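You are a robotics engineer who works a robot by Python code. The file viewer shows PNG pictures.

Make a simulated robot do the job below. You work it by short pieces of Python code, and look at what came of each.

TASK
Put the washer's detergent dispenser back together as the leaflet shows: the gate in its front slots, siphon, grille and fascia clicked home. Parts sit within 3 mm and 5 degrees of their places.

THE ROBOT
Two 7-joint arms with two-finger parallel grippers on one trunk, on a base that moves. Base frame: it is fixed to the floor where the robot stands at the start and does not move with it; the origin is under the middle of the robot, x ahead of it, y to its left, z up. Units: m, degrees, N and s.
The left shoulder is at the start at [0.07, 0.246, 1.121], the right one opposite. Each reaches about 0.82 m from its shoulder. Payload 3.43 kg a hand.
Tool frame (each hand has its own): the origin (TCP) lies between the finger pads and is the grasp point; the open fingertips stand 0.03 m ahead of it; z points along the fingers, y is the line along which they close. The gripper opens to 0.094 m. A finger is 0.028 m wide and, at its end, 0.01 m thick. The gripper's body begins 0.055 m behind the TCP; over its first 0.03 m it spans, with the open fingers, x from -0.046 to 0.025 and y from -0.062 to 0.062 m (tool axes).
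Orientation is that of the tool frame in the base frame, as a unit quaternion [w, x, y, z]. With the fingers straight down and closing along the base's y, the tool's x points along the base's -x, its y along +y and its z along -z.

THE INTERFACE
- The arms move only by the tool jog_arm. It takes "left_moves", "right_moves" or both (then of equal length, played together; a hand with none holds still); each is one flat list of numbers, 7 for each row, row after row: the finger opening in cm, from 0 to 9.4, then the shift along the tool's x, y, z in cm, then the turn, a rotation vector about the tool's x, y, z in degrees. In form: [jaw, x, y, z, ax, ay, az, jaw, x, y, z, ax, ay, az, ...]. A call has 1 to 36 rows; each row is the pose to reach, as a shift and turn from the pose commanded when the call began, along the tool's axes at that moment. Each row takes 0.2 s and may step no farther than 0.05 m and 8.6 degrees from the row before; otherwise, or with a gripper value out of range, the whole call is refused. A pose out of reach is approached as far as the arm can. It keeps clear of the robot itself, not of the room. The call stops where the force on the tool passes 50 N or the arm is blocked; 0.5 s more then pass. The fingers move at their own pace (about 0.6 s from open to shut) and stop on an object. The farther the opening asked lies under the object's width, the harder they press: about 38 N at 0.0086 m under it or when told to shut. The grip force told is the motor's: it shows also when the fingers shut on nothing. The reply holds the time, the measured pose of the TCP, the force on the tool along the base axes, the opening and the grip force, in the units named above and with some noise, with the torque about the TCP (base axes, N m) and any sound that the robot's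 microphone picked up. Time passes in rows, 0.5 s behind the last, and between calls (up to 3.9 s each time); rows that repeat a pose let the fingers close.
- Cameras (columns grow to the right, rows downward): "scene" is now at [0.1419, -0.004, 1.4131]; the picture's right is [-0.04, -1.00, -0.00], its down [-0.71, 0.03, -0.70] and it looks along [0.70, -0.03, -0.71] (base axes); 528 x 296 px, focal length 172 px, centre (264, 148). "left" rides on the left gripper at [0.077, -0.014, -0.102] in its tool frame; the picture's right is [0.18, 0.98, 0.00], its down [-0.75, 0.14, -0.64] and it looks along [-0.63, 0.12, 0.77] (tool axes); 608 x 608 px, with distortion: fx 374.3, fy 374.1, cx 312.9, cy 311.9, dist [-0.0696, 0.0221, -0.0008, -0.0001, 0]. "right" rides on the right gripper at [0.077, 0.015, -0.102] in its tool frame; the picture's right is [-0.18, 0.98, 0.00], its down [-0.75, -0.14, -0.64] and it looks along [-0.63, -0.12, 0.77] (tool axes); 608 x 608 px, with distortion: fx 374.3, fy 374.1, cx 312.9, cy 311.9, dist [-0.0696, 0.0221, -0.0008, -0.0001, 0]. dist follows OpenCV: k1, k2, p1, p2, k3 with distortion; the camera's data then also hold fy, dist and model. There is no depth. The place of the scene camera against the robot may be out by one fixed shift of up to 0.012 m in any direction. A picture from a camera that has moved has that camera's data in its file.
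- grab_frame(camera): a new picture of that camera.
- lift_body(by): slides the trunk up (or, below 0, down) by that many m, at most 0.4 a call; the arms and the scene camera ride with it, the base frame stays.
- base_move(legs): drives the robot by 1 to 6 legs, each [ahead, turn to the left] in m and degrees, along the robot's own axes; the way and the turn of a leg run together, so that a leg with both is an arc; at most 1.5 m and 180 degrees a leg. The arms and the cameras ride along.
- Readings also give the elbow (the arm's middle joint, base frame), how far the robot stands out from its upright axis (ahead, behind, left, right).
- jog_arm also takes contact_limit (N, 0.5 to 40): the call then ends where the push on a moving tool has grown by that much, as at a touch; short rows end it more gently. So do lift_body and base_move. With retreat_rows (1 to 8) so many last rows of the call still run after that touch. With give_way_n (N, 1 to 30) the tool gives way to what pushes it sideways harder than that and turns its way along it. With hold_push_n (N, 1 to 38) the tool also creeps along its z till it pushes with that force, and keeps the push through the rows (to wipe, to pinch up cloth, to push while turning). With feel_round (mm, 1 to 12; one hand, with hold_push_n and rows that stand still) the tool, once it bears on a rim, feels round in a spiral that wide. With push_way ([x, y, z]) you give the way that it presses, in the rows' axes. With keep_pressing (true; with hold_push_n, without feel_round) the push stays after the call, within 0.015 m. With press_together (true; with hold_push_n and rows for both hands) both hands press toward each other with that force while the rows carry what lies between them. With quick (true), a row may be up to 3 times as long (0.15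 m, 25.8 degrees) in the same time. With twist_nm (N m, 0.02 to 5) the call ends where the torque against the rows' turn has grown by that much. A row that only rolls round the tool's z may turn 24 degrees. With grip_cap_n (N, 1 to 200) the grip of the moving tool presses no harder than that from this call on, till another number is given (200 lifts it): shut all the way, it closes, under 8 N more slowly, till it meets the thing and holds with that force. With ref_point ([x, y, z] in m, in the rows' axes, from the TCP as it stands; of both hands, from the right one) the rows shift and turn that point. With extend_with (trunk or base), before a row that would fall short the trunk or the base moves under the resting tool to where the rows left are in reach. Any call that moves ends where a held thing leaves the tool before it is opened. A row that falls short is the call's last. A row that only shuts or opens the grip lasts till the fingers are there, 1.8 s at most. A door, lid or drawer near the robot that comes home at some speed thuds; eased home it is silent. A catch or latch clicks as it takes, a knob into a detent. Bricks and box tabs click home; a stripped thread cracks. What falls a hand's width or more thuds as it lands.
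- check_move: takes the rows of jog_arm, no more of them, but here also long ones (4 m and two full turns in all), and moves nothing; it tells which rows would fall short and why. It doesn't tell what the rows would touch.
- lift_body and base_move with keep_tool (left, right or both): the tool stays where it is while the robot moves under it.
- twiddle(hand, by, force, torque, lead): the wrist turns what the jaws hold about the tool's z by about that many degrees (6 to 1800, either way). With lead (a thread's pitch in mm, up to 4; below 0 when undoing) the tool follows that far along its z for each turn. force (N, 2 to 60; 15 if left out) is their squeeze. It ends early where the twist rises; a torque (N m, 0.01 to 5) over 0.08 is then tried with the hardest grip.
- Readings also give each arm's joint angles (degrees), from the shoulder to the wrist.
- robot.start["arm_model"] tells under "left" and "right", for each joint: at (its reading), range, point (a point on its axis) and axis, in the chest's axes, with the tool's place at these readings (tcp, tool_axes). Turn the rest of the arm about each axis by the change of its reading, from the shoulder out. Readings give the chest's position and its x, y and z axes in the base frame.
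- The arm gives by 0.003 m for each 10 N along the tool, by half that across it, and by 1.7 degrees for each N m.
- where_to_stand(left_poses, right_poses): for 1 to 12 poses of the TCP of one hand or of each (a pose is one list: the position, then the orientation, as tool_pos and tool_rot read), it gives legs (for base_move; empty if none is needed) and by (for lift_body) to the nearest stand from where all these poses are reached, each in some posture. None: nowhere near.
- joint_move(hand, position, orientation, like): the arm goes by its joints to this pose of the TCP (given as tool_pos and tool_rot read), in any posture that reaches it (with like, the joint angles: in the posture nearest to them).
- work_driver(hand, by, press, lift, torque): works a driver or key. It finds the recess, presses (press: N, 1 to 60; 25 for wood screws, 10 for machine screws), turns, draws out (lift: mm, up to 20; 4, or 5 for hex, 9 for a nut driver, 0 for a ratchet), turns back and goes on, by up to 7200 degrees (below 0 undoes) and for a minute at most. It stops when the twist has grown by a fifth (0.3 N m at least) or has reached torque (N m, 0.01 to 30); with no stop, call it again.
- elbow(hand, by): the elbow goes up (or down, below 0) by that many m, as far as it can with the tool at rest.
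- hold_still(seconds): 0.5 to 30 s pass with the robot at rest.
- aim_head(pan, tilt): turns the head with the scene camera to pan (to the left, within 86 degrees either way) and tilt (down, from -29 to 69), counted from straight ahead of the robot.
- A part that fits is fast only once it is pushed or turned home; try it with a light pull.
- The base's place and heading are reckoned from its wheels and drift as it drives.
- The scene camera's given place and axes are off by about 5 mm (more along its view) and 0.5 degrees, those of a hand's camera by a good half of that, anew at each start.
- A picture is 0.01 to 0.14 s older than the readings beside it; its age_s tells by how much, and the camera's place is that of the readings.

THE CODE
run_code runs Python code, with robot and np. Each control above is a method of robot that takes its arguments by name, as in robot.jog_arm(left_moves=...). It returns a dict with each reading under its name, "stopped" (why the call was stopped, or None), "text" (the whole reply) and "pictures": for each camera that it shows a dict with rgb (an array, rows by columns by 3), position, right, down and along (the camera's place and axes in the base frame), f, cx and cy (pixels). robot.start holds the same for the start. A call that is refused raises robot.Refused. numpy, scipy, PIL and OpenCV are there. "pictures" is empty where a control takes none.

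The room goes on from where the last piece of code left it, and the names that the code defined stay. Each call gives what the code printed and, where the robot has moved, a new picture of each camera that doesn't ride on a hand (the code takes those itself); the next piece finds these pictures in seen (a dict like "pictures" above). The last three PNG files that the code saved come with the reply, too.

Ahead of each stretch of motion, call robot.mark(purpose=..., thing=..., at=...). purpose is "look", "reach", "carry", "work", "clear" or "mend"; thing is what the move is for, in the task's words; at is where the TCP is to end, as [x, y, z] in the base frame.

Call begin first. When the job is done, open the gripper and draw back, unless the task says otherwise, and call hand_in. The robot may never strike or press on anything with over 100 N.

Request:
begin()

```text
The code runs in /workdir/runs/start0.
t: 0.0
left_tool_pos: [0.4945, 0.1164, 1.1262]
left_tool_rot: [0.0, 0.0, 1.0, 0.0]
left_wrist_force: [-0.1, -0.9, 0.0]
left_moment: [0.0, -0.01, 0.03]
left_width: 0.0942
left_gripper_force: 0.1
left_joint angles: [148.7, 20.0, 44.3, 89.9, -6.2, -96.3, 70.9]
left_elbow: [0.2341, 0.3268, 1.3483]
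right_tool_pos: [0.34, -0.2537, 1.1319]
right_tool_rot: [0.002, -0.001, 1.0, 0.001]
right_wrist_force: [-0.5, -1.3, -0.5]
right_moment: [0.01, -0.01, 0.01]
right_width: 0.0943
right_gripper_force: 0.0
right_joint angles: [169.6, 64.0, 43.6, 126.5, -9.6, -120.1, 92.5]
right_elbow: [0.1179, -0.4967, 1.2591]
trunk travel left (down, up): [-0.701, 0.139]
robot x, y, heading: [0.0028, -0.0012, 0.0]
stands out: [0.55, 0.272, 0.403, 0.574]
chest position: [-0.0004, -0.0003, 1.1218]
chest axes: [[1.0, 0.0, -0.0001], [0.0, 1.0, 0.0001], [0.0001, -0.0001, 1.0]]
head pan, tilt: [-2.4, 45.5]
at 0 s; pictures: scene
```

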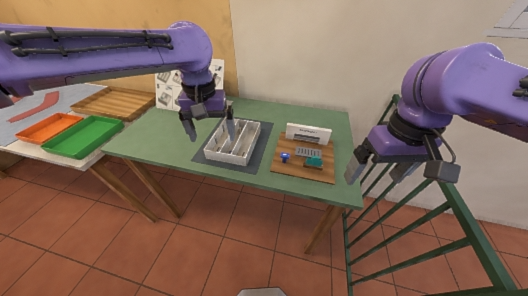

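```python
from PIL import Image
import cv2
def sv(p,name,s=1):
    im=Image.fromarray(p['rgb'])
    if s!=1: im=im.resize((im.width*s,im.height*s),Image.LANCZOS)
    im.save(name)
P={}
for c in ['scene','left','right']:
    r=robot.grab_frame(camera=c)
    P[c]=r['pictures'][c]
    print({k:v for k,v in P[c].items() if k!='rgb'})
sv(P['scene'],'s.png',3);sv(P['left'],'l.png',2);sv(P['right'],'r.png',2)
print(robot.start['arm_model'])
print(r.keys())
```

```text
{'position': array([ 0.1419, -0.004 ,  1.4131]), 'right': array([-4.220e-02, -9.991e-01, -1.000e-04]), 'down': array([-0.7123,  0.0301, -0.7013]), 'along': array([ 0.7006, -0.0295, -0.7129]), 'f': 171.7, 'cx': 264.0, 'cy': 148.0, 'age_s': 0.047}
{'position': array([0.4165, 0.1017, 1.2282]), 'right': array([-0.1849,  0.9828,  0.0016]), 'down': array([0.7533, 0.1406, 0.6424]), 'along': array([ 0.6312,  0.12  , -0.7664]), 'f': 374.3, 'cx': 312.9, 'cy': 311.9, 'fy': 374.1, 'dist': array([-0.0696,  0.0221, -0.0008, -0.0001,  0.    ]), 'model': 'radial', 'age_s': 0.031}
{'position': array([ 0.2626, -0.2391,  1.2335]), 'right': array([1.829e-01, 9.832e-01, 3.000e-04]), 'down': array([ 0.7522, -0.1401,  0.6439]), 'along': array([ 0.633 , -0.1175, -0.7651]), 'f': 374.3, 'cx': 312.9, 'cy': 311.9, 'fy': 374.1, 'dist': array([-0.0696,  0.0221, -0.0008, -0.0001,  0.    ]), 'model': 'radial', 'age_s': 0.042}
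{'left': {'at': [148.68, 19.97, 44.25, 89.87, -6.25, -96.34, 70.87], 'range': [[-66.0, 170.0], [-23.0, 147.0], [-147.0, 147.0], [2.0, 144.0], [-164.0, 164.0], [-164.0, 164.0], [-172.0, 172.0]], 'point': [[0.0699, 0.1772, 0.0001], [0.0699, 0.2464, 0.0001], [0.1123, 0.276, 0.0698], [0.2331, 0.3258, 0.2275], [0.3264, 0.2659, 0.2335], [0.494, 0.1169, 0.1956], [0.4941, 0.1169, 0.1406]], 'axis': [[0.0, -1.0, 0.0001], [-0.8543, 0.0, 0.5197], [-0.4885, -0.3416, -0.8029], [0.469, 0.6732, -0.5717], [-0.7369, 0.6551, 0.1668], [-0.8182, -0.2841, 0.4999], [-0.0005, 0.0004, 1.0]], 'slides': [False, False, False, False, False, False, False], 'tcp': [0.4941, 0.1168, 0.0056], 'tool_axes': [[-1.0, -0.0006, -0.0005], [-0.0006, 1.0, -0.0004], [0.0005, -0.0004, -1.0]]}, 'right': {'at': [169.6, 63.99, 43.56, 126.49, -9.55, -120.12, 92.5], 'range': [[-66.0, 170.0], [-23.0, 147.0], [-147.0, 147.0], [2.0, 144.0], [-164.0, 164.0], [-164.0, 164.0], [-172.0, 172.0]], 'point': [[0.0699, -0.177, 0.0001], [0.0699, -0.2462, 0.0001], [0.0767, -0.3242, 0.0376], [0.1172, -0.4974, 0.1392], [0.1996, -0.4303, 0.1716], [0.3396, -0.2535, 0.2008], [0.3398, -0.2535, 0.1458]], 'axis': [[0.0, -1.0, 0.0001], [0.9836, 0.0, -0.1804], [0.0791, -0.8987, 0.4314], [-0.5603, 0.3179, 0.7648], [0.6158, 0.7774, 0.1281], [0.8661, 0.0394, -0.4983], [0.0021, 0.0009, -1.0]], 'slides': [False, False, False, False, False, False, False], 'tcp': [0.34, -0.2533, 0.0108], 'tool_axes': [[-1.0, -0.0013, -0.0021], [-0.0013, 1.0, 0.0009], [0.0021, 0.0009, -1.0]]}}
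dict_keys(['stopped', 'text', 'taken', 'pictures'])
at 0 s; pictures: s.png, l.png, r.png
```

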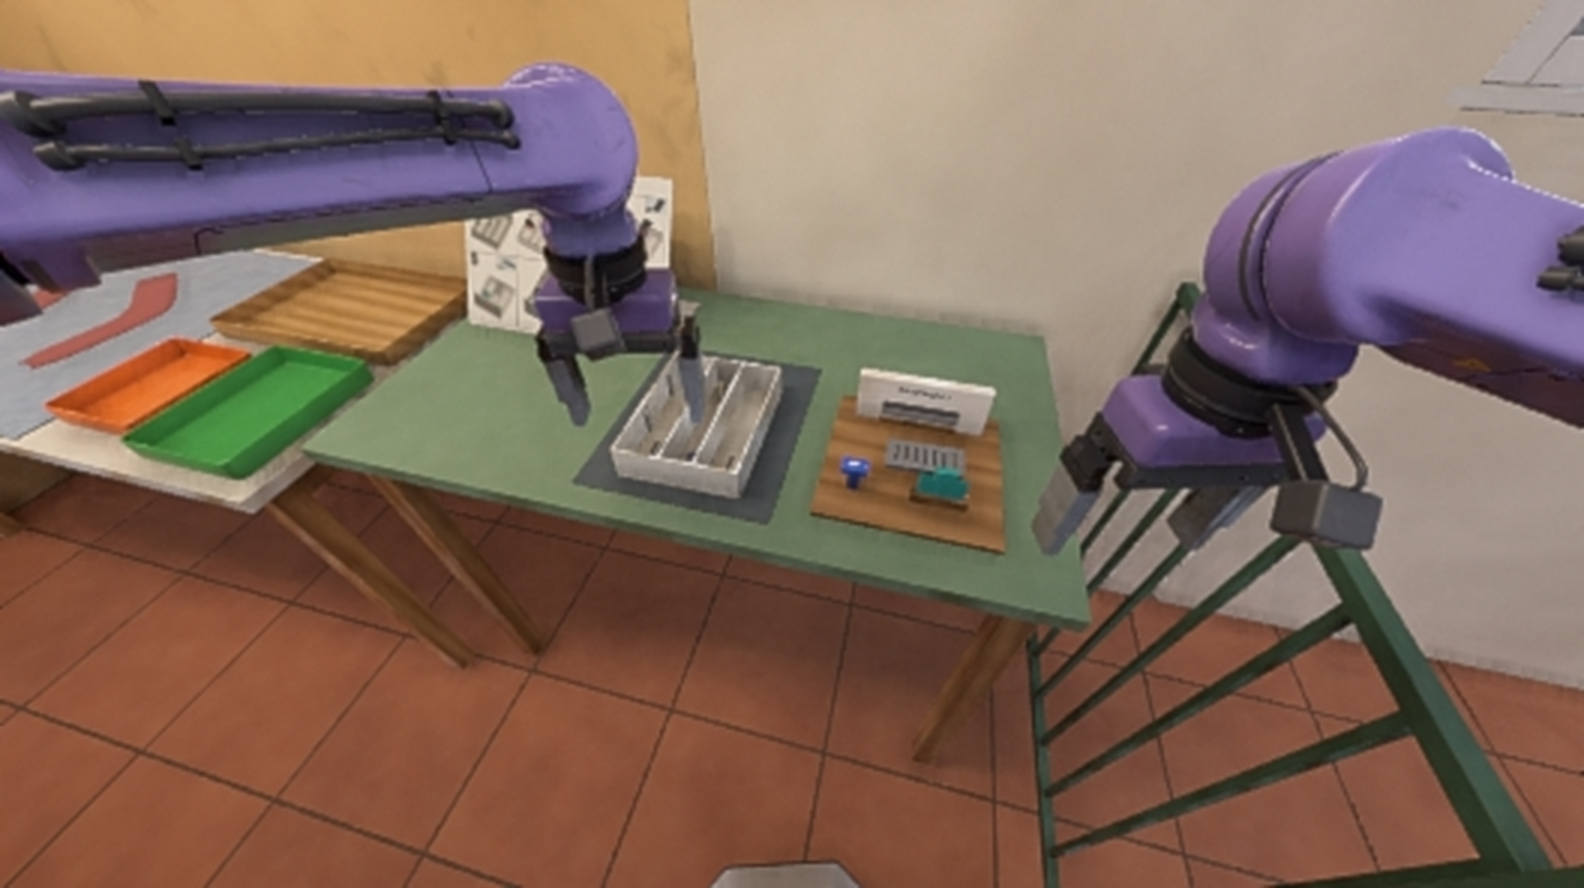

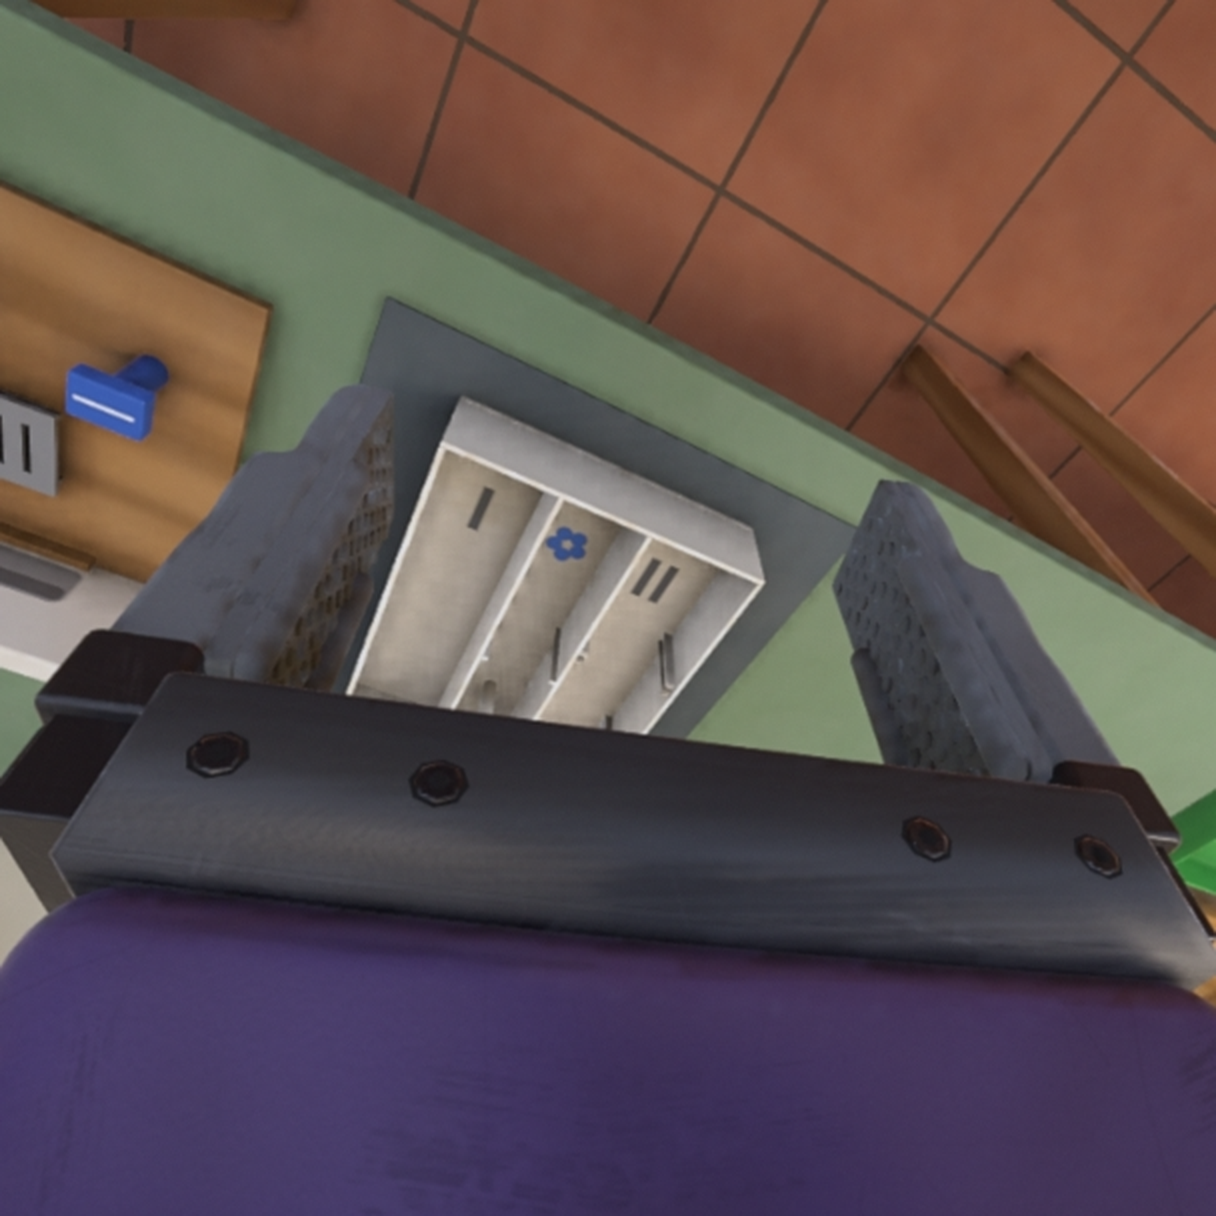

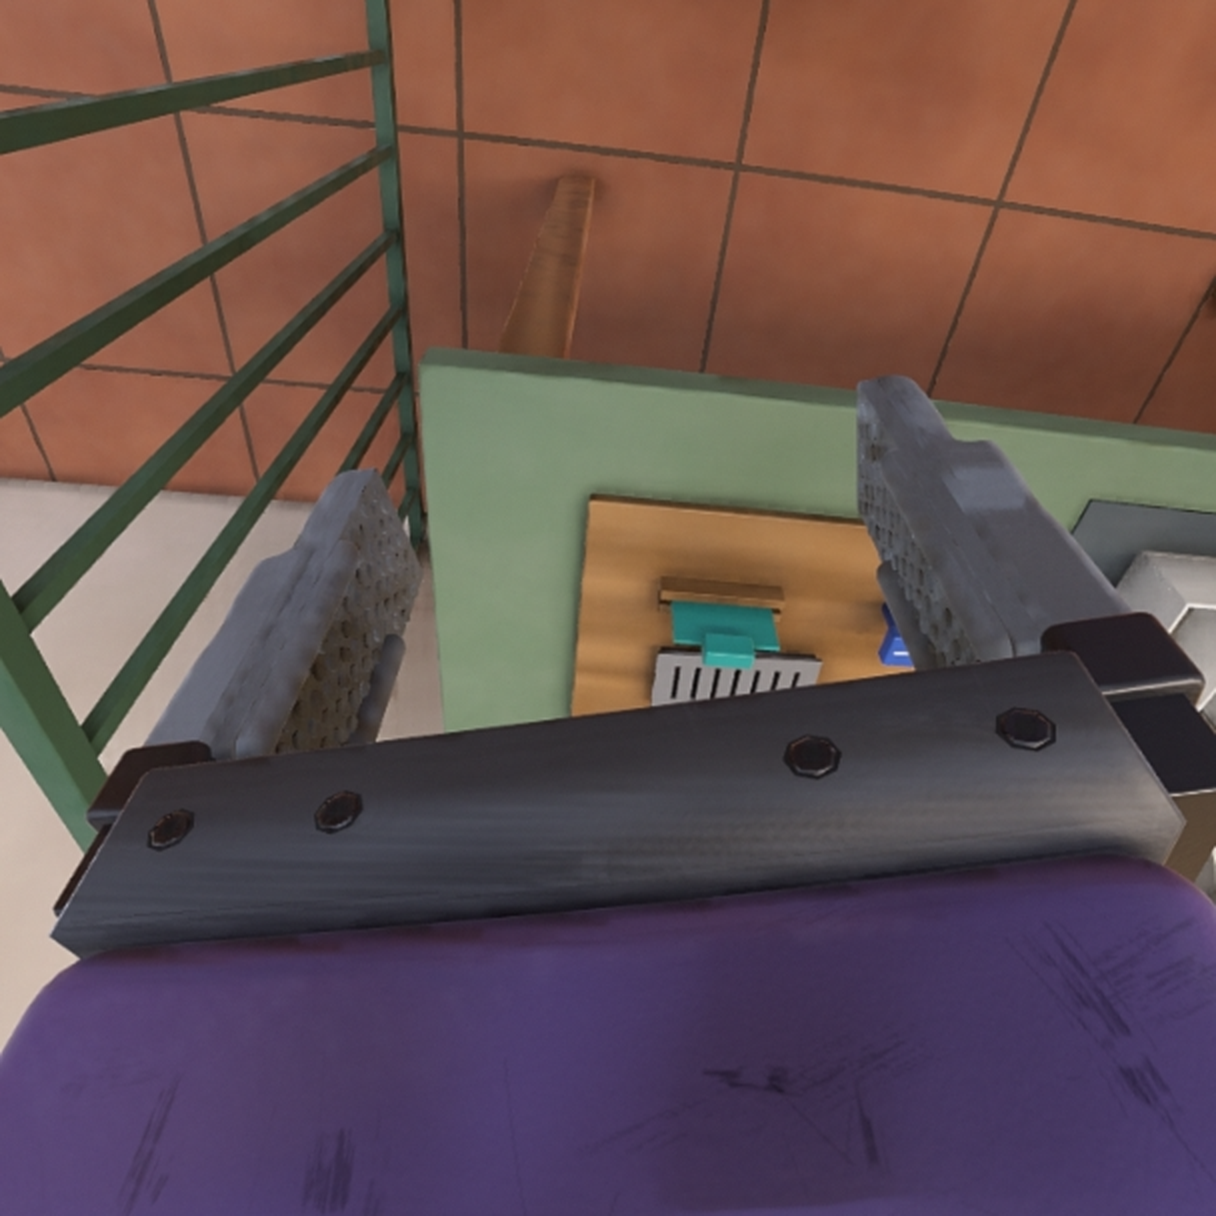

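```python
from scipy.spatial.transform import Rotation as Rot, Slerp
def ray(p,u,v):
    if 'dist' in p:
        K=np.array([[p['f'],0,p['cx']],[0,p['fy'],p['cy']],[0,0,1]])
        x,y=cv2.undistortPointsIter(np.array([[[u,v]]],float),K,np.array(p['dist']),None,None,(3,50,1e-9))[0,0]
    else:
        x=(u-p['cx'])/p['f'];y=(v-p['cy'])/p['f']
    d=p['along']+x*p['right']+y*p['down']
    return np.array(p['position']),d/np.linalg.norm(d)
def proj(p,X):
    X=np.atleast_2d(X)-p['position']
    z=X@p['along'];x=X@p['right']/z;y=X@p['down']/z
    if 'dist' in p:
        k1,k2,p1,p2,k3=p['dist'];r2=x*x+y*y;k=1+k1*r2+k2*r2*r2
        x,y=x*k+2*p1*x*y+p2*(r2+2*x*x),y*k+p1*(r2+2*y*y)+2*p2*x*y
        return np.c_[p['f']*x+p['cx'],p['fy']*y+p['cy']]
    return np.c_[p['f']*x+p['cx'],p['f']*y+p['cy']]
def tri(*obs):
    A=np.zeros((3,3));b=np.zeros(3);rs=[ray(*o) for o in obs]
    for o,d in rs:
        M=np.eye(3)-np.outer(d,d);A+=M;b+=M@o
    X=np.linalg.solve(A,b)
    return X.round(4),[round(float(np.linalg.norm(np.cross(X-o,d))),4) for o,d in rs]
def onz(p,u,v,z):
    o,d=ray(p,u,v);return (o+d*(z-o[2])/d[2]).round(4)
def crop(p,box,s,name,rot=False):
    from PIL import ImageDraw
    im=Image.fromarray(p['rgb']).crop(box);im=im.resize((im.width*s,im.height*s),Image.BICUBIC)
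    if rot: im=im.rotate(180)
    im.save(name)
S,L,R=P['scene'],P['left'],P['right']
print('mat FR',tri((S,768/3,523/3),(L,388/2,297/2),(R,1088/2,500/2)))
print('mat FL',tri((S,574/3,482/3),(L,855/2,526/2)))
print('board FL',tri((S,811/3,514/3),(L,271/2,305/2)))
print('board FR',tri((S,1005/3,551/3),(R,590/2,495/2)))
print('table FR',tri((S,1088/3,623/3),(R,423/2,364/2)))
print('drawer top FR',tri((S,740/3,474/3),(L,443/2,444/2),(R,1189/2,604/2)))
print('drawer top FL',tri((S,611/3,449/3),(L,764/2,581/2)))
print('drawer bot FR',tri((S,738/3,498/3),(L,462/2,397/2),(R,1143/2,551/2)))
print('siphon',tri((S,855/3,464/3),(L,104/2,408/2)))
crop(S,(130,40,370,200),6,'s.png')
```

```text
mat FR (array([0.5514, 0.0066, 0.8356]), [0.008, 0.0029, 0.0055])
mat FL (array([0.621 , 0.2782, 0.8625]), [0.0023, 0.0023])
board FL (array([ 0.5553, -0.0466,  0.858 ]), [0.0003, 0.0003])
board FR (array([ 0.5038, -0.3049,  0.8198]), [0.0068, 0.0068])
table FR (array([ 0.4062, -0.3816,  0.8078]), [0.0072, 0.0072])
drawer top FR (array([0.5953, 0.0458, 0.8937]), [0.0028, 0.0008, 0.0033])
drawer top FL (array([0.6322, 0.2175, 0.9152]), [0.0012, 0.0012])
drawer bot FR (array([0.5953, 0.0483, 0.8397]), [0.0067, 0.0031, 0.0048])
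siphon (array([ 0.5944, -0.1061,  0.9119]), [0.0003, 0.0003])
at 0 s; pictures: s.png
```

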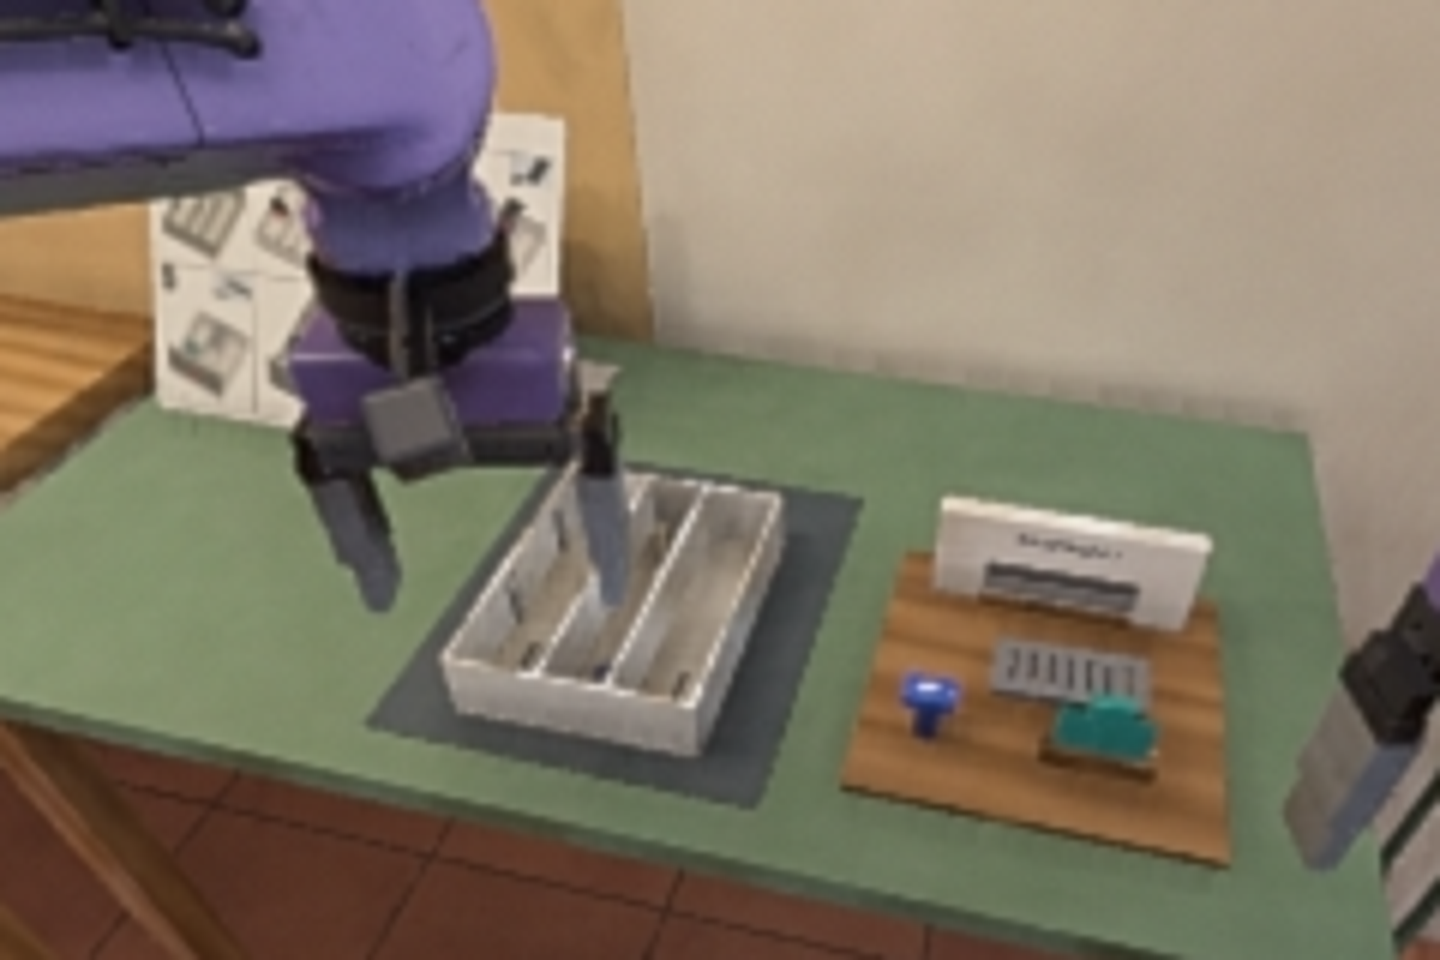

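```python
for n,u,v in [('leaf BL',470,325),('leaf bottom mid',540,334),('stand R',697,305),('table BR',1044,337),('table FL',303,448),('table FR',1088,623),('mat BR',821,370),('board BL',842,396)]:
    print(n,onz(S,u/3,v/3,0.845))
for z in [1.0,1.05,1.1]: print('leaf TR',onz(S,672/3,179/3,z))
for z in [0.85,0.9,1.0]: print('rail',onz(S,1187/3,288/3,z),onz(S,1540/3,860/3,z))
print('rail floor',onz(S,1033/3,650/3,0),onz(S,1050/3,880/3,0))
print('base front',onz(S,790/3,865/3,0.3),onz(S,790/3,865/3,0.2))
print(robot.start.keys())
print(robot.start['text'])
```

```text
leaf BL [1.0614 0.6026 0.845 ]
leaf bottom mid [1.023  0.4529 0.845 ]
stand R [1.119  0.1551 0.845 ]
table BR [ 0.971  -0.5293  0.845 ]
table FL [0.7234 0.723  0.845 ]
table FR [ 0.3965 -0.3562  0.845 ]
mat BR [ 0.8848 -0.0876  0.845 ]
board BL [ 0.8112 -0.1174  0.845 ]
leaf TR [1.4054 0.2163 1.    ]
leaf TR [1.2525 0.1896 1.05  ]
leaf TR [1.0995 0.163  1.1   ]
rail [ 1.1363 -0.9093  0.85  ] [ 0.1701 -0.6448  0.85  ]
rail [ 1.048  -0.8289  0.9   ] [ 0.1676 -0.5879  0.9   ]
rail [ 0.8714 -0.6681  1.    ] [ 0.1626 -0.4741  1.    ]
rail floor [ 0.7052 -0.6938  0.    ] [ 0.2247 -0.5496  0.    ]
base front [ 0.2445 -0.0049  0.3   ] [ 0.2538 -0.005   0.2   ]
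dict_keys(['stopped', 'text', 't', 'left_tool_pos', 'left_tool_rot', 'left_wrist_force', 'left_moment', 'left_width', 'left_gripper_force', 'left_joint angles', 'left_elbow', 'right_tool_pos', 'right_tool_rot', 'right_wrist_force', 'right_moment', 'right_width', 'right_gripper_force', 'right_joint angles', 'right_elbow', 'trunk travel left (down, up)', 'robot x, y, heading', 'stands out', 'chest position', 'chest axes', 'head pan, tilt', 'pictures', 'arm_model'])
t: 0.0
left_tool_pos: [0.4945, 0.1164, 1.1262]
left_tool_rot: [0.0, 0.0, 1.0, 0.0]
left_wrist_force: [-0.1, -0.9, 0.0]
left_moment: [0.0, -0.01, 0.03]
left_width: 0.0942
left_gripper_force: 0.1
left_joint angles: [148.7, 20.0, 44.3, 89.9, -6.2, -96.3, 70.9]
left_elbow: [0.2341, 0.3268, 1.3483]
right_tool_pos: [0.34, -0.2537, 1.1319]
right_tool_rot: [0.002, -0.001, 1.0, 0.001]
right_wrist_force: [-0.5, -1.3, -0.5]
right_moment: [0.01, -0.01, 0.01]
right_width: 0.0943
right_gripper_force: 0.0
right_joint angles: [169.6, 64.0, 43.6, 126.5, -9.6, -120.1, 92.5]
right_elbow: [0.1179, -0.4967, 1.2591]
trunk travel left (down, up): [-0.701, 0.139]
robot x, y, heading: [0.0028, -0.0012, 0.0]
stands out: [0.55, 0.272, 0.403, 0.574]
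chest position: [-0.0004, -0.0003, 1.1218]
chest axes: [[1.0, 0.0, -0.0001], [0.0, 1.0, 0.0001], [0.0001, -0.0001, 1.0]]
head pan, tilt: [-2.4, 45.5]
at 0 s; pictures: none, as the robot has not moved
```

```python
def q2R(q): return Rot.from_quat([q[1],q[2],q[3],q[0]])
def R2q(r):
    x,y,z,w=r.as_quat();return [float(w),float(x),float(y),float(z)]
DOWN=q2R([0,0,1,0])
def down(yaw,pitch=0,roll=0):
    return Rot.from_euler('z',yaw,degrees=True)*DOWN*Rot.from_euler('y',pitch,degrees=True)*Rot.from_euler('x',roll,degrees=True)
AM=robot.start['arm_model']
def fk(h,q,full=False):
    m=AM[h];T=np.eye(4);pts=[]
    for i in range(7):
        p=np.array(m['point'][i]);a=np.array(m['axis'][i]);a=a/np.linalg.norm(a)
        pts.append(T[:3,:3]@p+T[:3,3])
        Ri=Rot.from_rotvec(a*np.radians(q[i]-m['at'][i])).as_matrix()
        Ti=np.eye(4);Ti[:3,:3]=Ri;Ti[:3,3]=p-Ri@p;T=T@Ti
    pos=T[:3,:3]@np.array(m['tcp'])+T[:3,3];Rm=T[:3,:3]@np.array(m['tool_axes']).T
    return (pos,Rm,pts) if full else (pos,Rm)
for h in AM:
    p=np.array(AM[h]['point']);print(h,np.linalg.norm(p[3]-p[1]),np.linalg.norm(p[5]-p[3]))
pts={'gate':[0.56,-0.22,0.92],'siph':[0.6,-0.105,0.92],'grille':[0.64,-0.2,0.88],'fascia':[0.73,-0.22,0.94],'gslot':[0.70,0.175,0.93],'sp':[0.79,0.10,0.93],'back':[0.84,0.03,0.92],'front':[0.61,0.13,0.93]}
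for yaw in [-14,76,-104]:
    print(yaw,robot.where_to_stand(right_poses=[list(p)+R2q(down(yaw)) for p in pts.values()])['text'])
    print(yaw,robot.where_to_stand(left_poses=[list(p)+R2q(down(yaw)) for p in pts.values()])['text'])
crop(L,(160,180,400,380),6,'l.png',True);crop(R,(290,235,480,360),7,'r.png',True);crop(L,(0,140,140,350),6,'s.png',True)
```

```text
left 0.2909456306597506 0.33574637749348835
right 0.291011236896447 0.33577303346159293
-14 legs: [[0.0, 26.6], [0.3354, 0.0], [0.0, -26.6]]
by: 0.1
-14 legs: [[0.0, -18.4], [0.2372, 0.0], [0.0, 3.4]]
by: 0.0
76 legs: [[0.0, 26.6], [0.3354, 0.0], [0.0, -26.6]]
by: 0.1
76 legs: [[0.0, -18.4], [0.2372, 0.0], [0.0, 3.4]]
by: 0.0
-104 legs: [[0.0, 26.6], [0.3354, 0.0], [0.0, -26.6]]
by: 0.1
-104 legs: [[0.0, -18.4], [0.2372, 0.0], [0.0, 3.4]]
by: 0.0
at 0 s; pictures: scene, l.png, r.png, s.png
```

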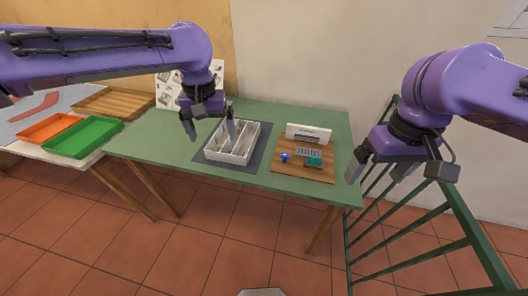

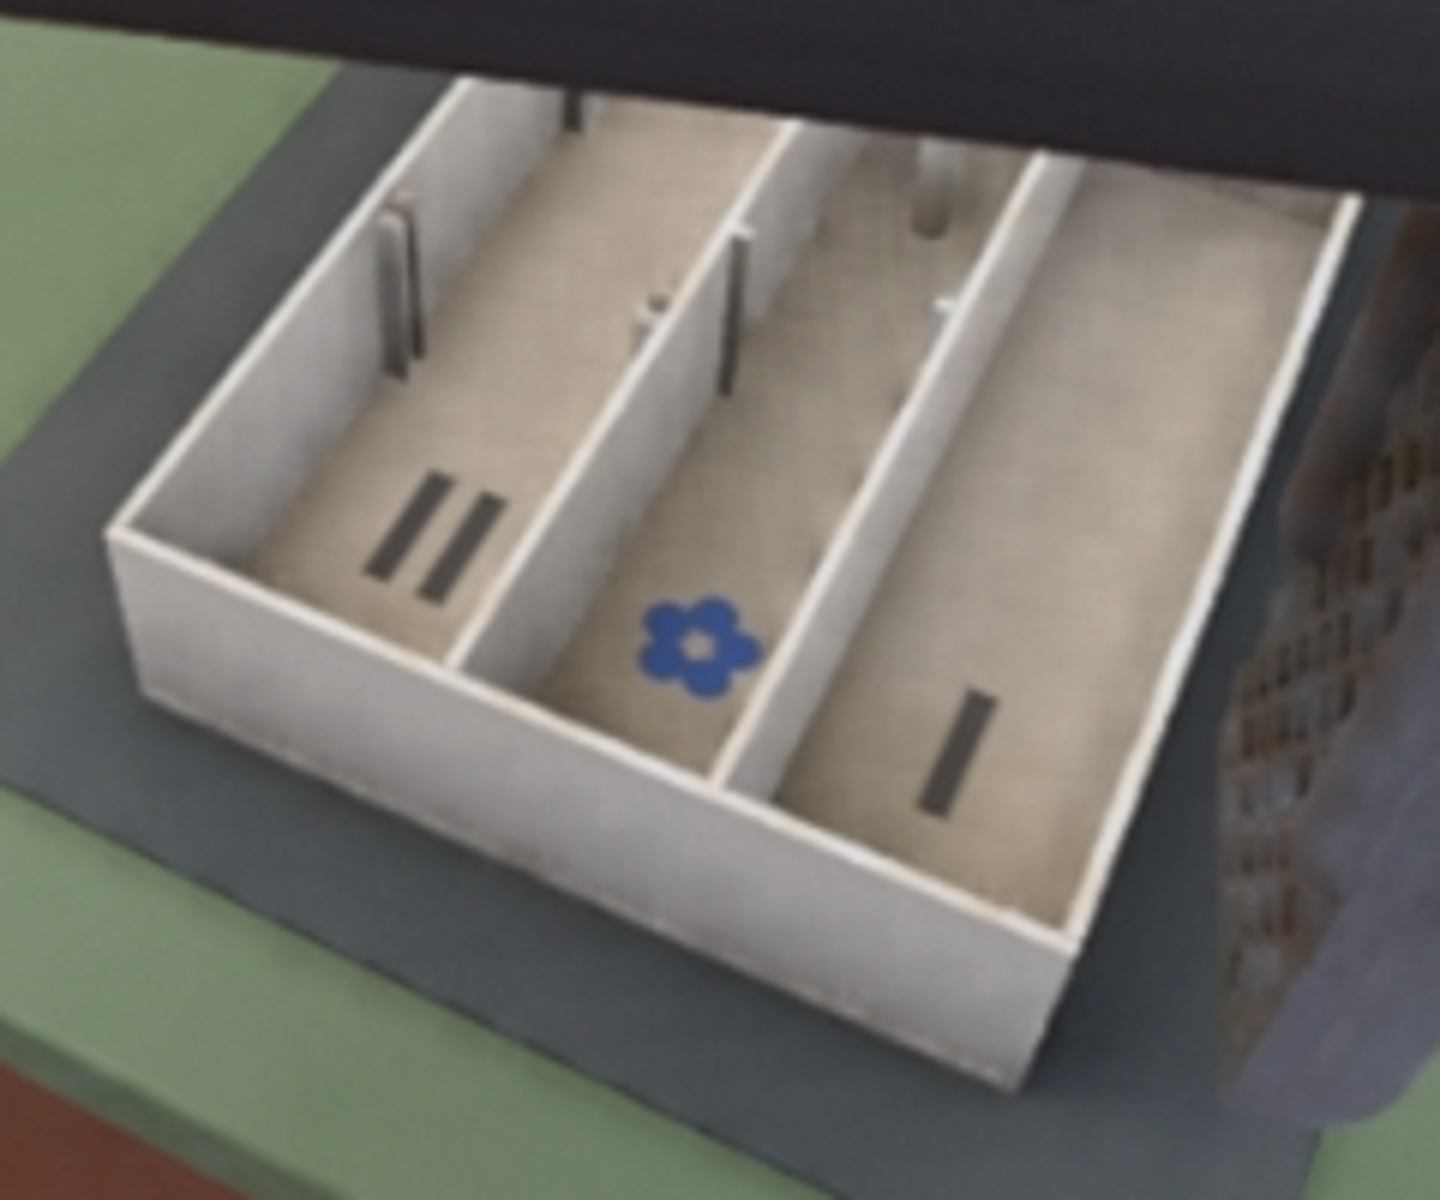

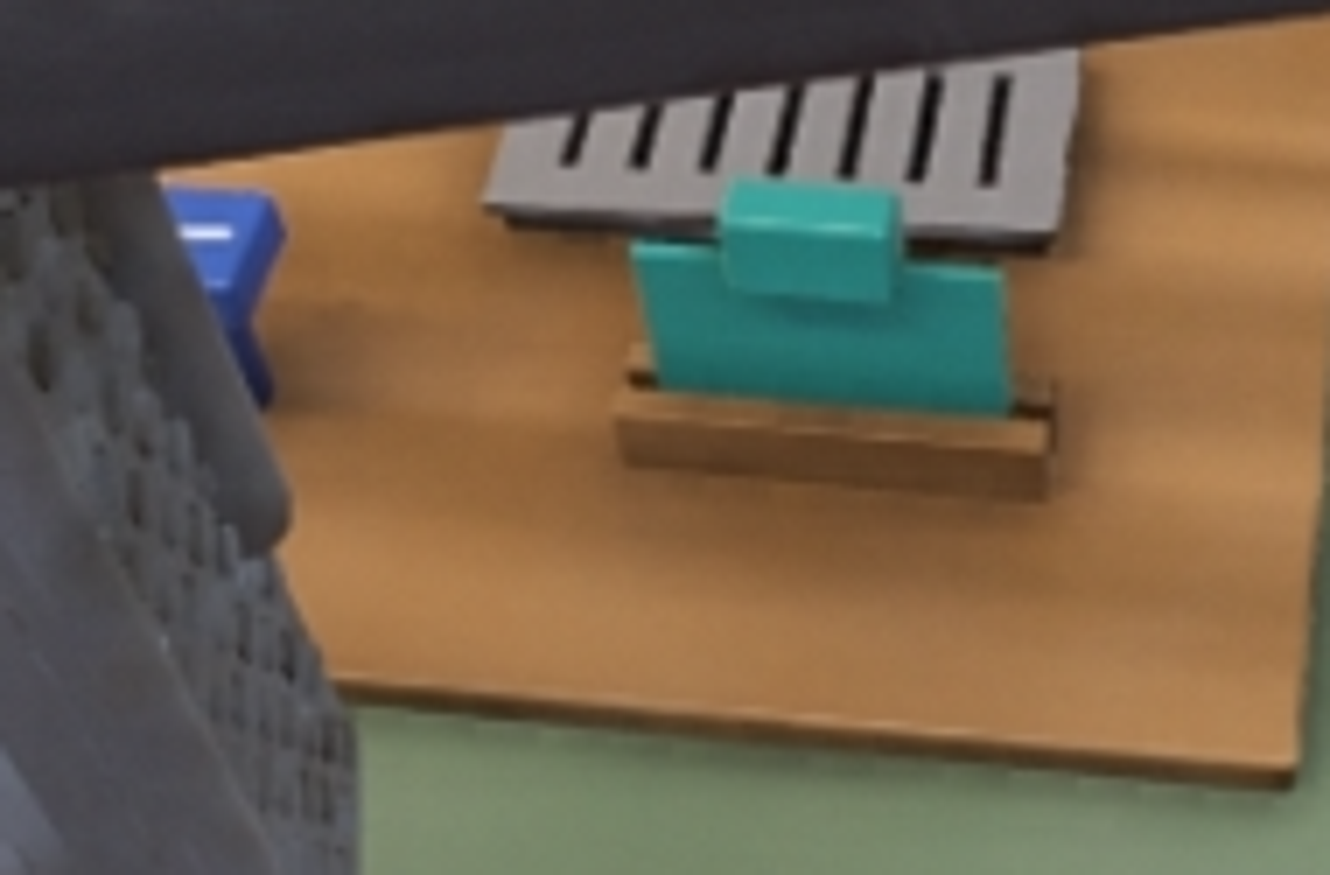

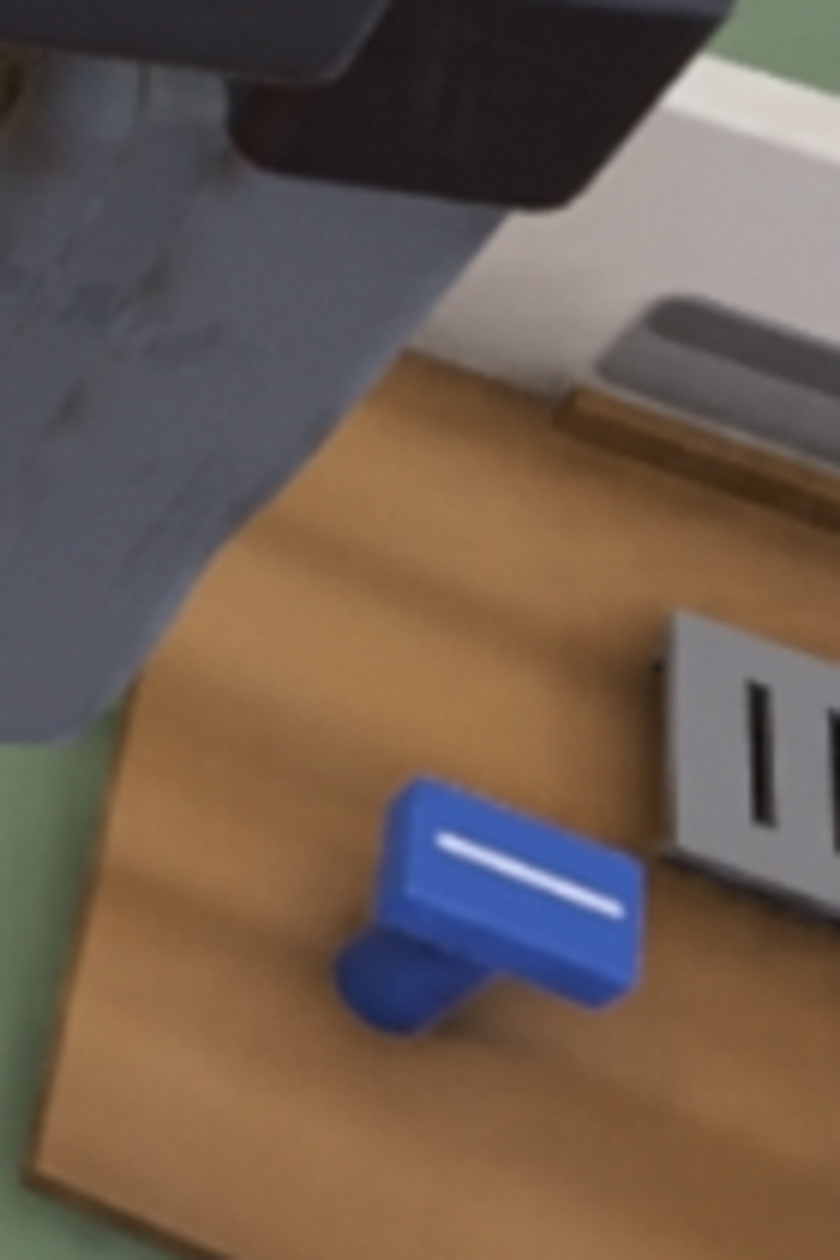

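```python
robot.mark(purpose='reach',thing='detergent dispenser',at=[0.735,0.03,1.126])
st=robot.base_move(legs=[[0.23,-8]])
print(st['text'])
LOG=[]
def snap(c,tag=''):
    p=robot.grab_frame(camera=c)['pictures'][c];p=dict(p);p['cam']=c;p['tag']=tag
    if c!='scene': p['tp']=np.array(st[c+'_tool_pos']);p['tq']=np.array(st[c+'_tool_rot'])
    LOG.append(p);return p
S1,L1,R1=snap('scene'),snap('left'),snap('right')
sv(S1,'s.png',3);sv(L1,'l.png',2);sv(R1,'r.png',2)
```

```text
t: 2.2
left_tool_pos: [0.7401, 0.0281, 1.1268]
left_tool_rot: [-0.001, 0.071, 0.998, 0.0]
left_wrist_force: [0.5, 0.2, 0.5]
left_moment: [-0.01, 0.03, -0.01]
left_width: 0.0942
left_gripper_force: 0.0
left_joint angles: [148.7, 19.9, 44.2, 89.9, -6.2, -96.3, 70.9]
left_elbow: [0.5117, 0.274, 1.3479]
right_tool_pos: [0.5364, -0.3171, 1.1315]
right_tool_rot: [0.0, 0.069, 0.998, 0.001]
right_wrist_force: [0.8, 0.3, -0.6]
right_moment: [0.0, 0.02, -0.03]
right_width: 0.0943
right_gripper_force: 0.1
right_joint angles: [169.6, 64.0, 43.5, 126.5, -9.6, -120.1, 92.5]
right_elbow: [0.2818, -0.5257, 1.2584]
trunk travel left (down, up): [-0.701, 0.139]
robot x, y, heading: [0.2334, -0.0187, -8.1]
stands out: [0.552, 0.272, 0.403, 0.575]
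chest position: [0.2365, -0.0179, 1.122]
chest axes: [[0.99, -0.1413, -0.0014], [0.1413, 0.99, 0.0003], [0.0014, -0.0005, 1.0]]
head pan, tilt: [-2.4, 45.5]
at 2 s; pictures: scene, s.png, l.png, r.png
```

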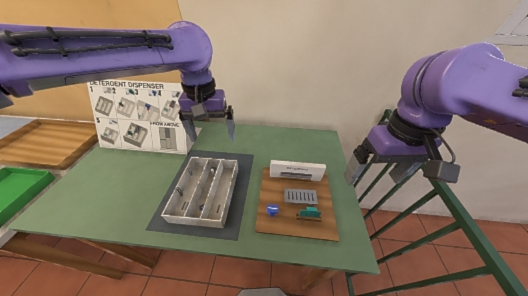

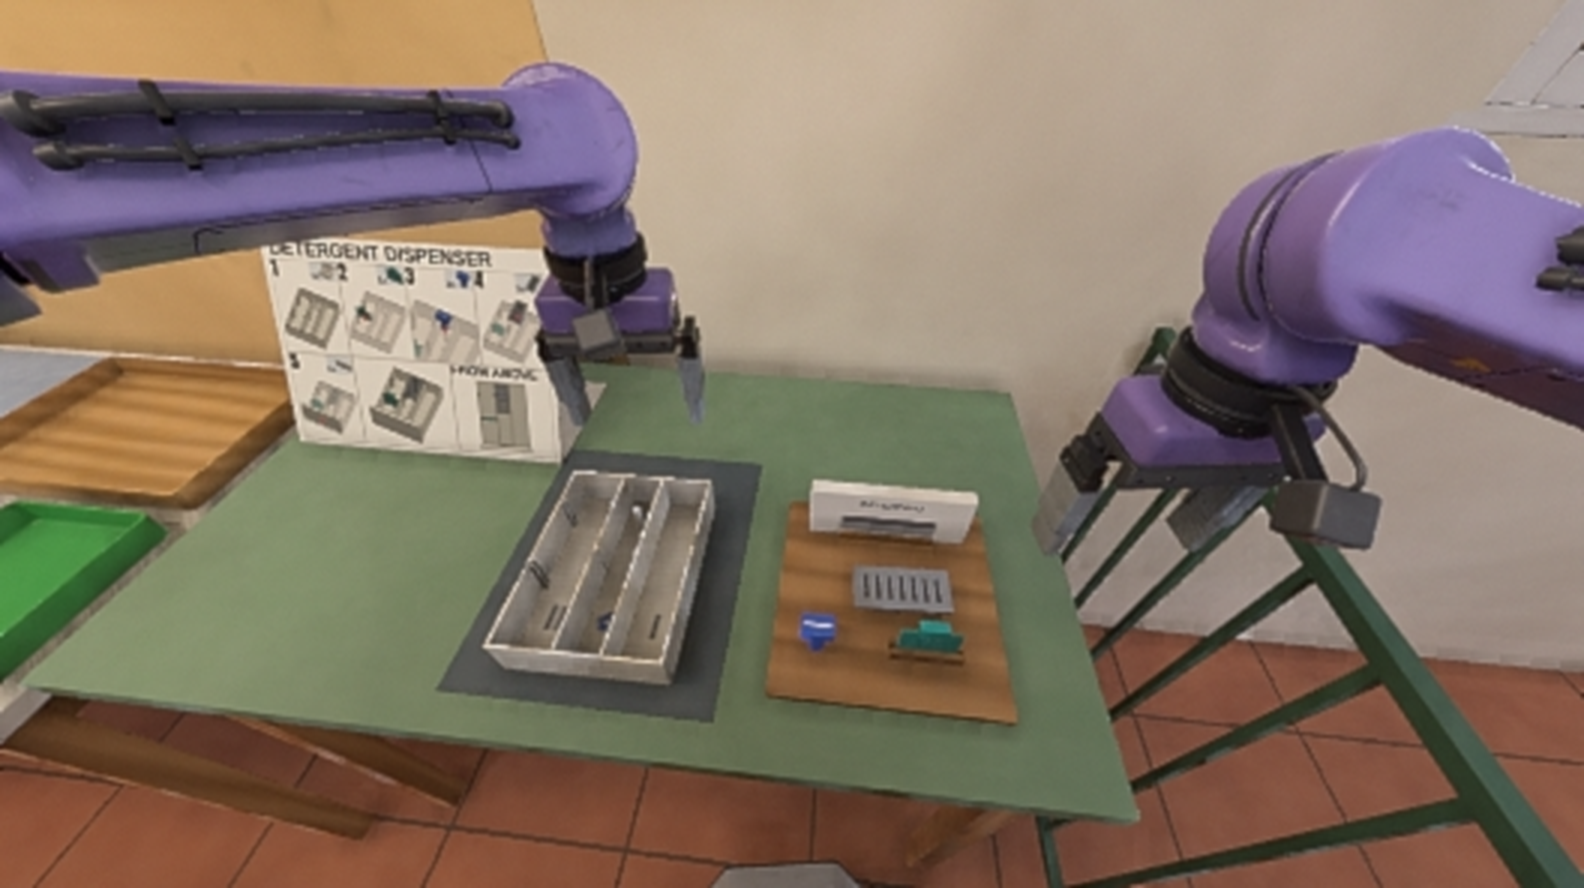

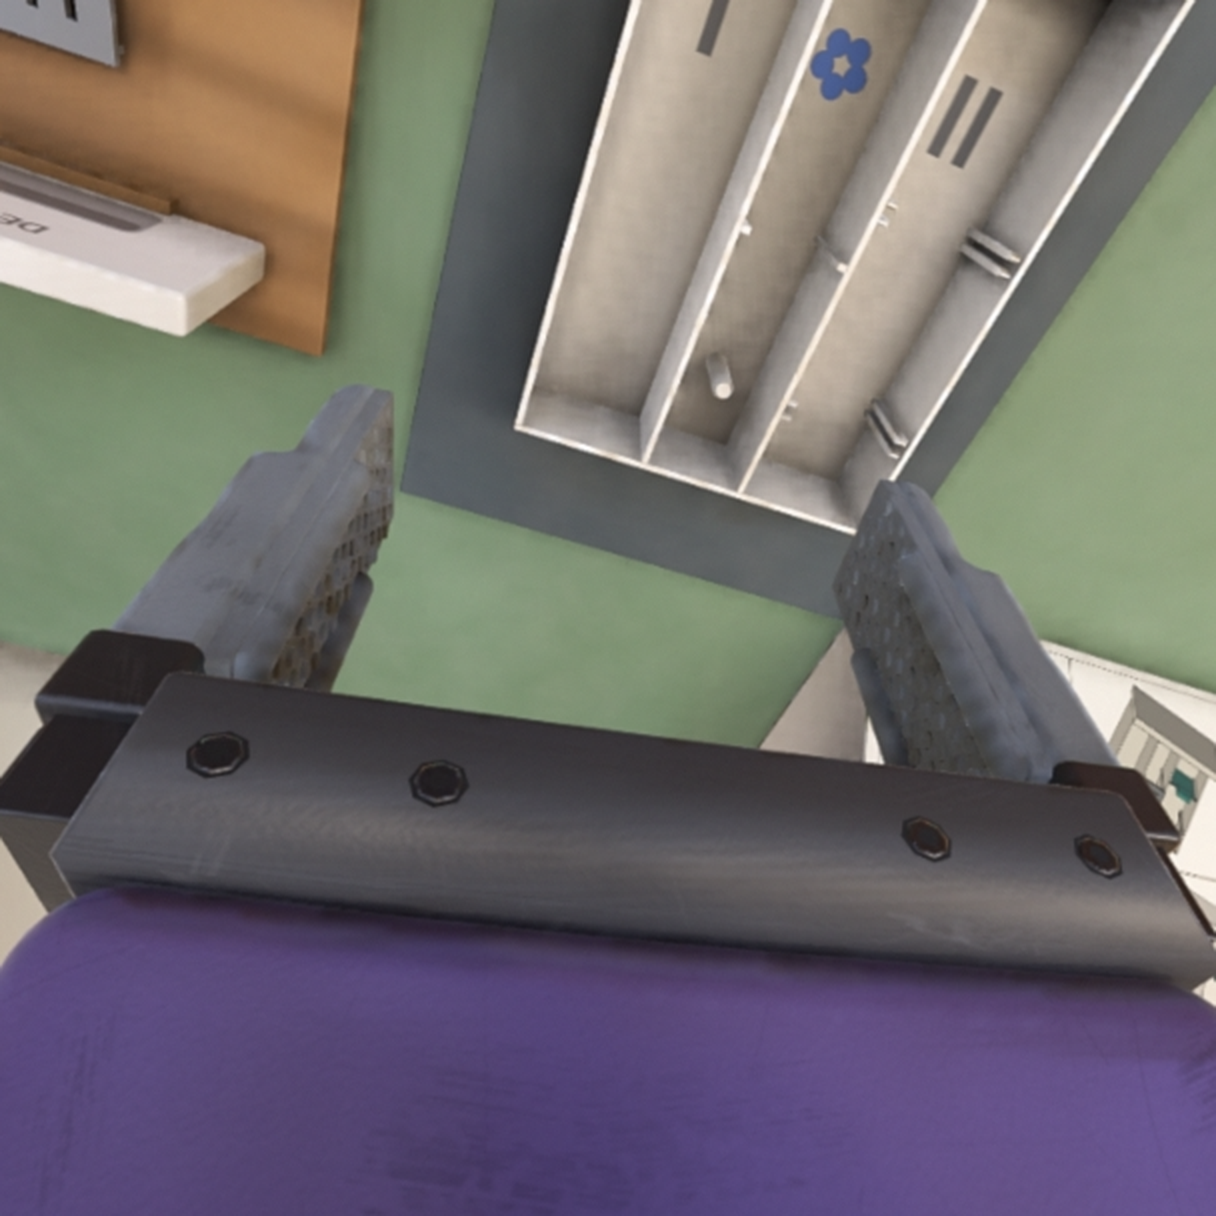

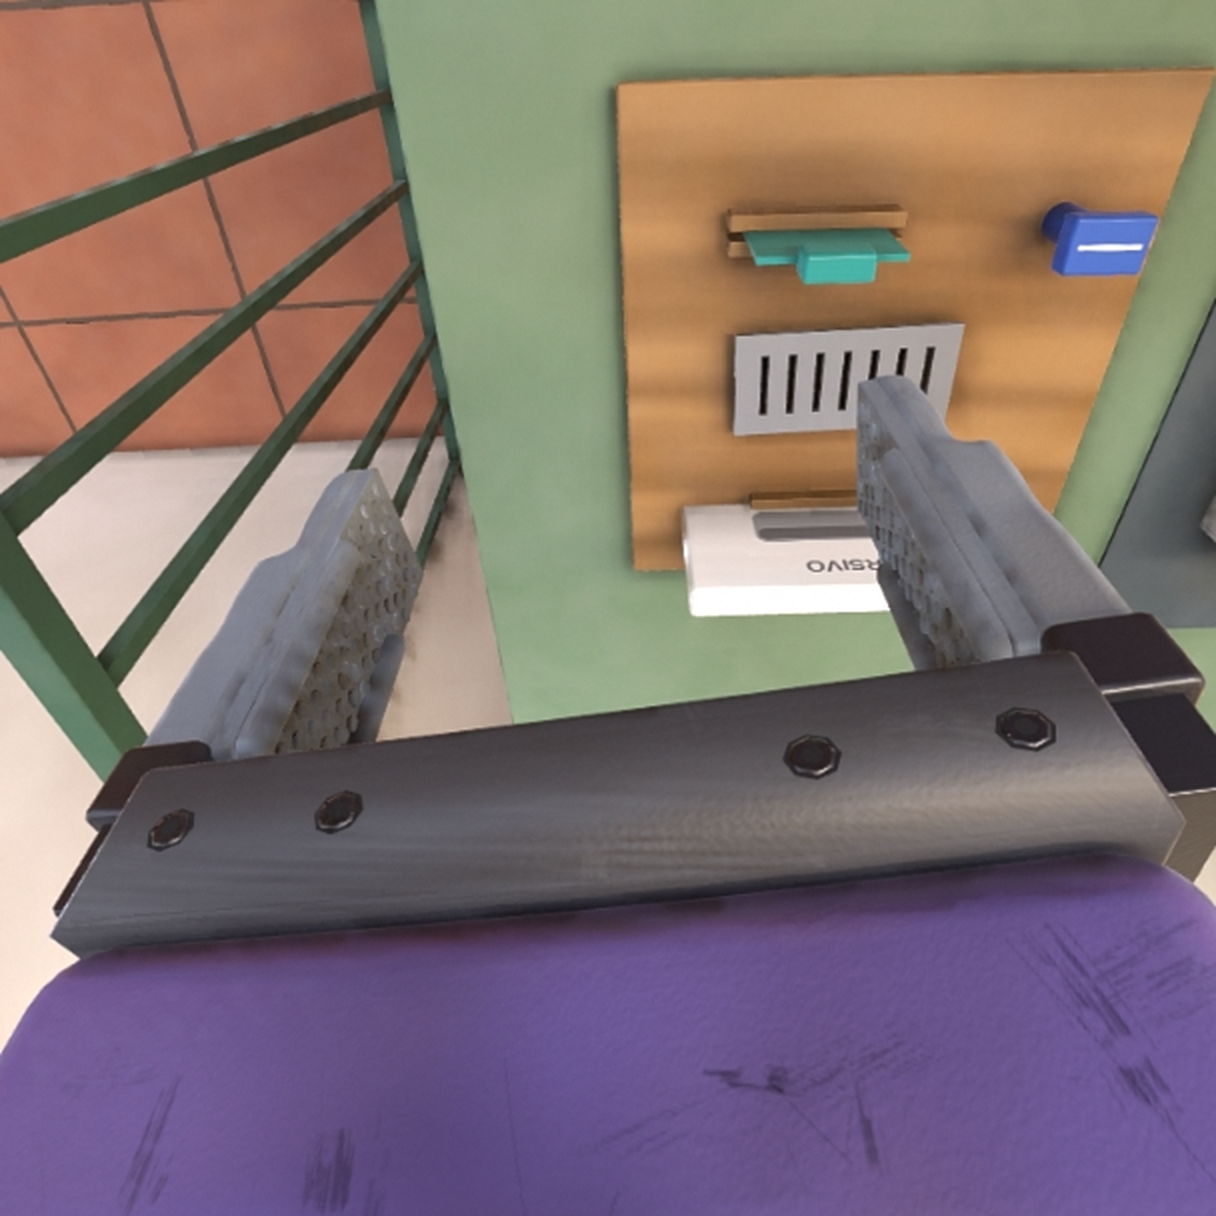

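```python
def snapn(c,n=6,tag=''):
    ps=[robot.grab_frame(camera=c)['pictures'][c] for i in range(n)]
    p=dict(ps[-1]);p['rgb']=np.mean([q['rgb'].astype(float) for q in ps],0).round().astype(np.uint8)
    for k in ['position','right','down','along']: p[k]=np.mean([q[k] for q in ps],0)
    p['cam']=c;p['tag']=tag
    if c!='scene': p['tp']=np.array(st[c+'_tool_pos']);p['tq']=np.array(st[c+'_tool_rot'])
    LOG.append(p);return p
S1=snapn('scene',8)
crop(S1,(80,72,200,162),12,'s.png')
print(robot.grab_frame(camera='left')['text'])
for n,u,v in [('BL',301,441),('BR',560,463)]: print(n,onz(S1,u/3,v/3,0.845))
print(tri((S1,301/3,441/3),(S,470/3,325/3)))
print('board FR',tri((R1,618/2,85/2),(R,590/2,495/2)))
print('gate tab',tri((R1,805/2,283/2),(R,290+(1330-893)/7,235+(875-183)/7)))
print('flower',tri((L1,842/2,65/2),(L,567/2,544/2)))
```

```text
taken
BL [1.07   0.6054 0.845 ]
BR [0.9482 0.2038 0.845 ]
(array([1.085 , 0.6188, 0.8315]), [0.0013, 0.0013])
board FR (array([ 0.4833, -0.3013,  0.8427]), [0.0004, 0.0004])
gate tab (array([ 0.5675, -0.2488,  0.9151]), [0.0001, 0.0001])
flower (array([0.6722, 0.1141, 0.8504]), [0.0001, 0.0001])
at 2 s; pictures: s.png
```

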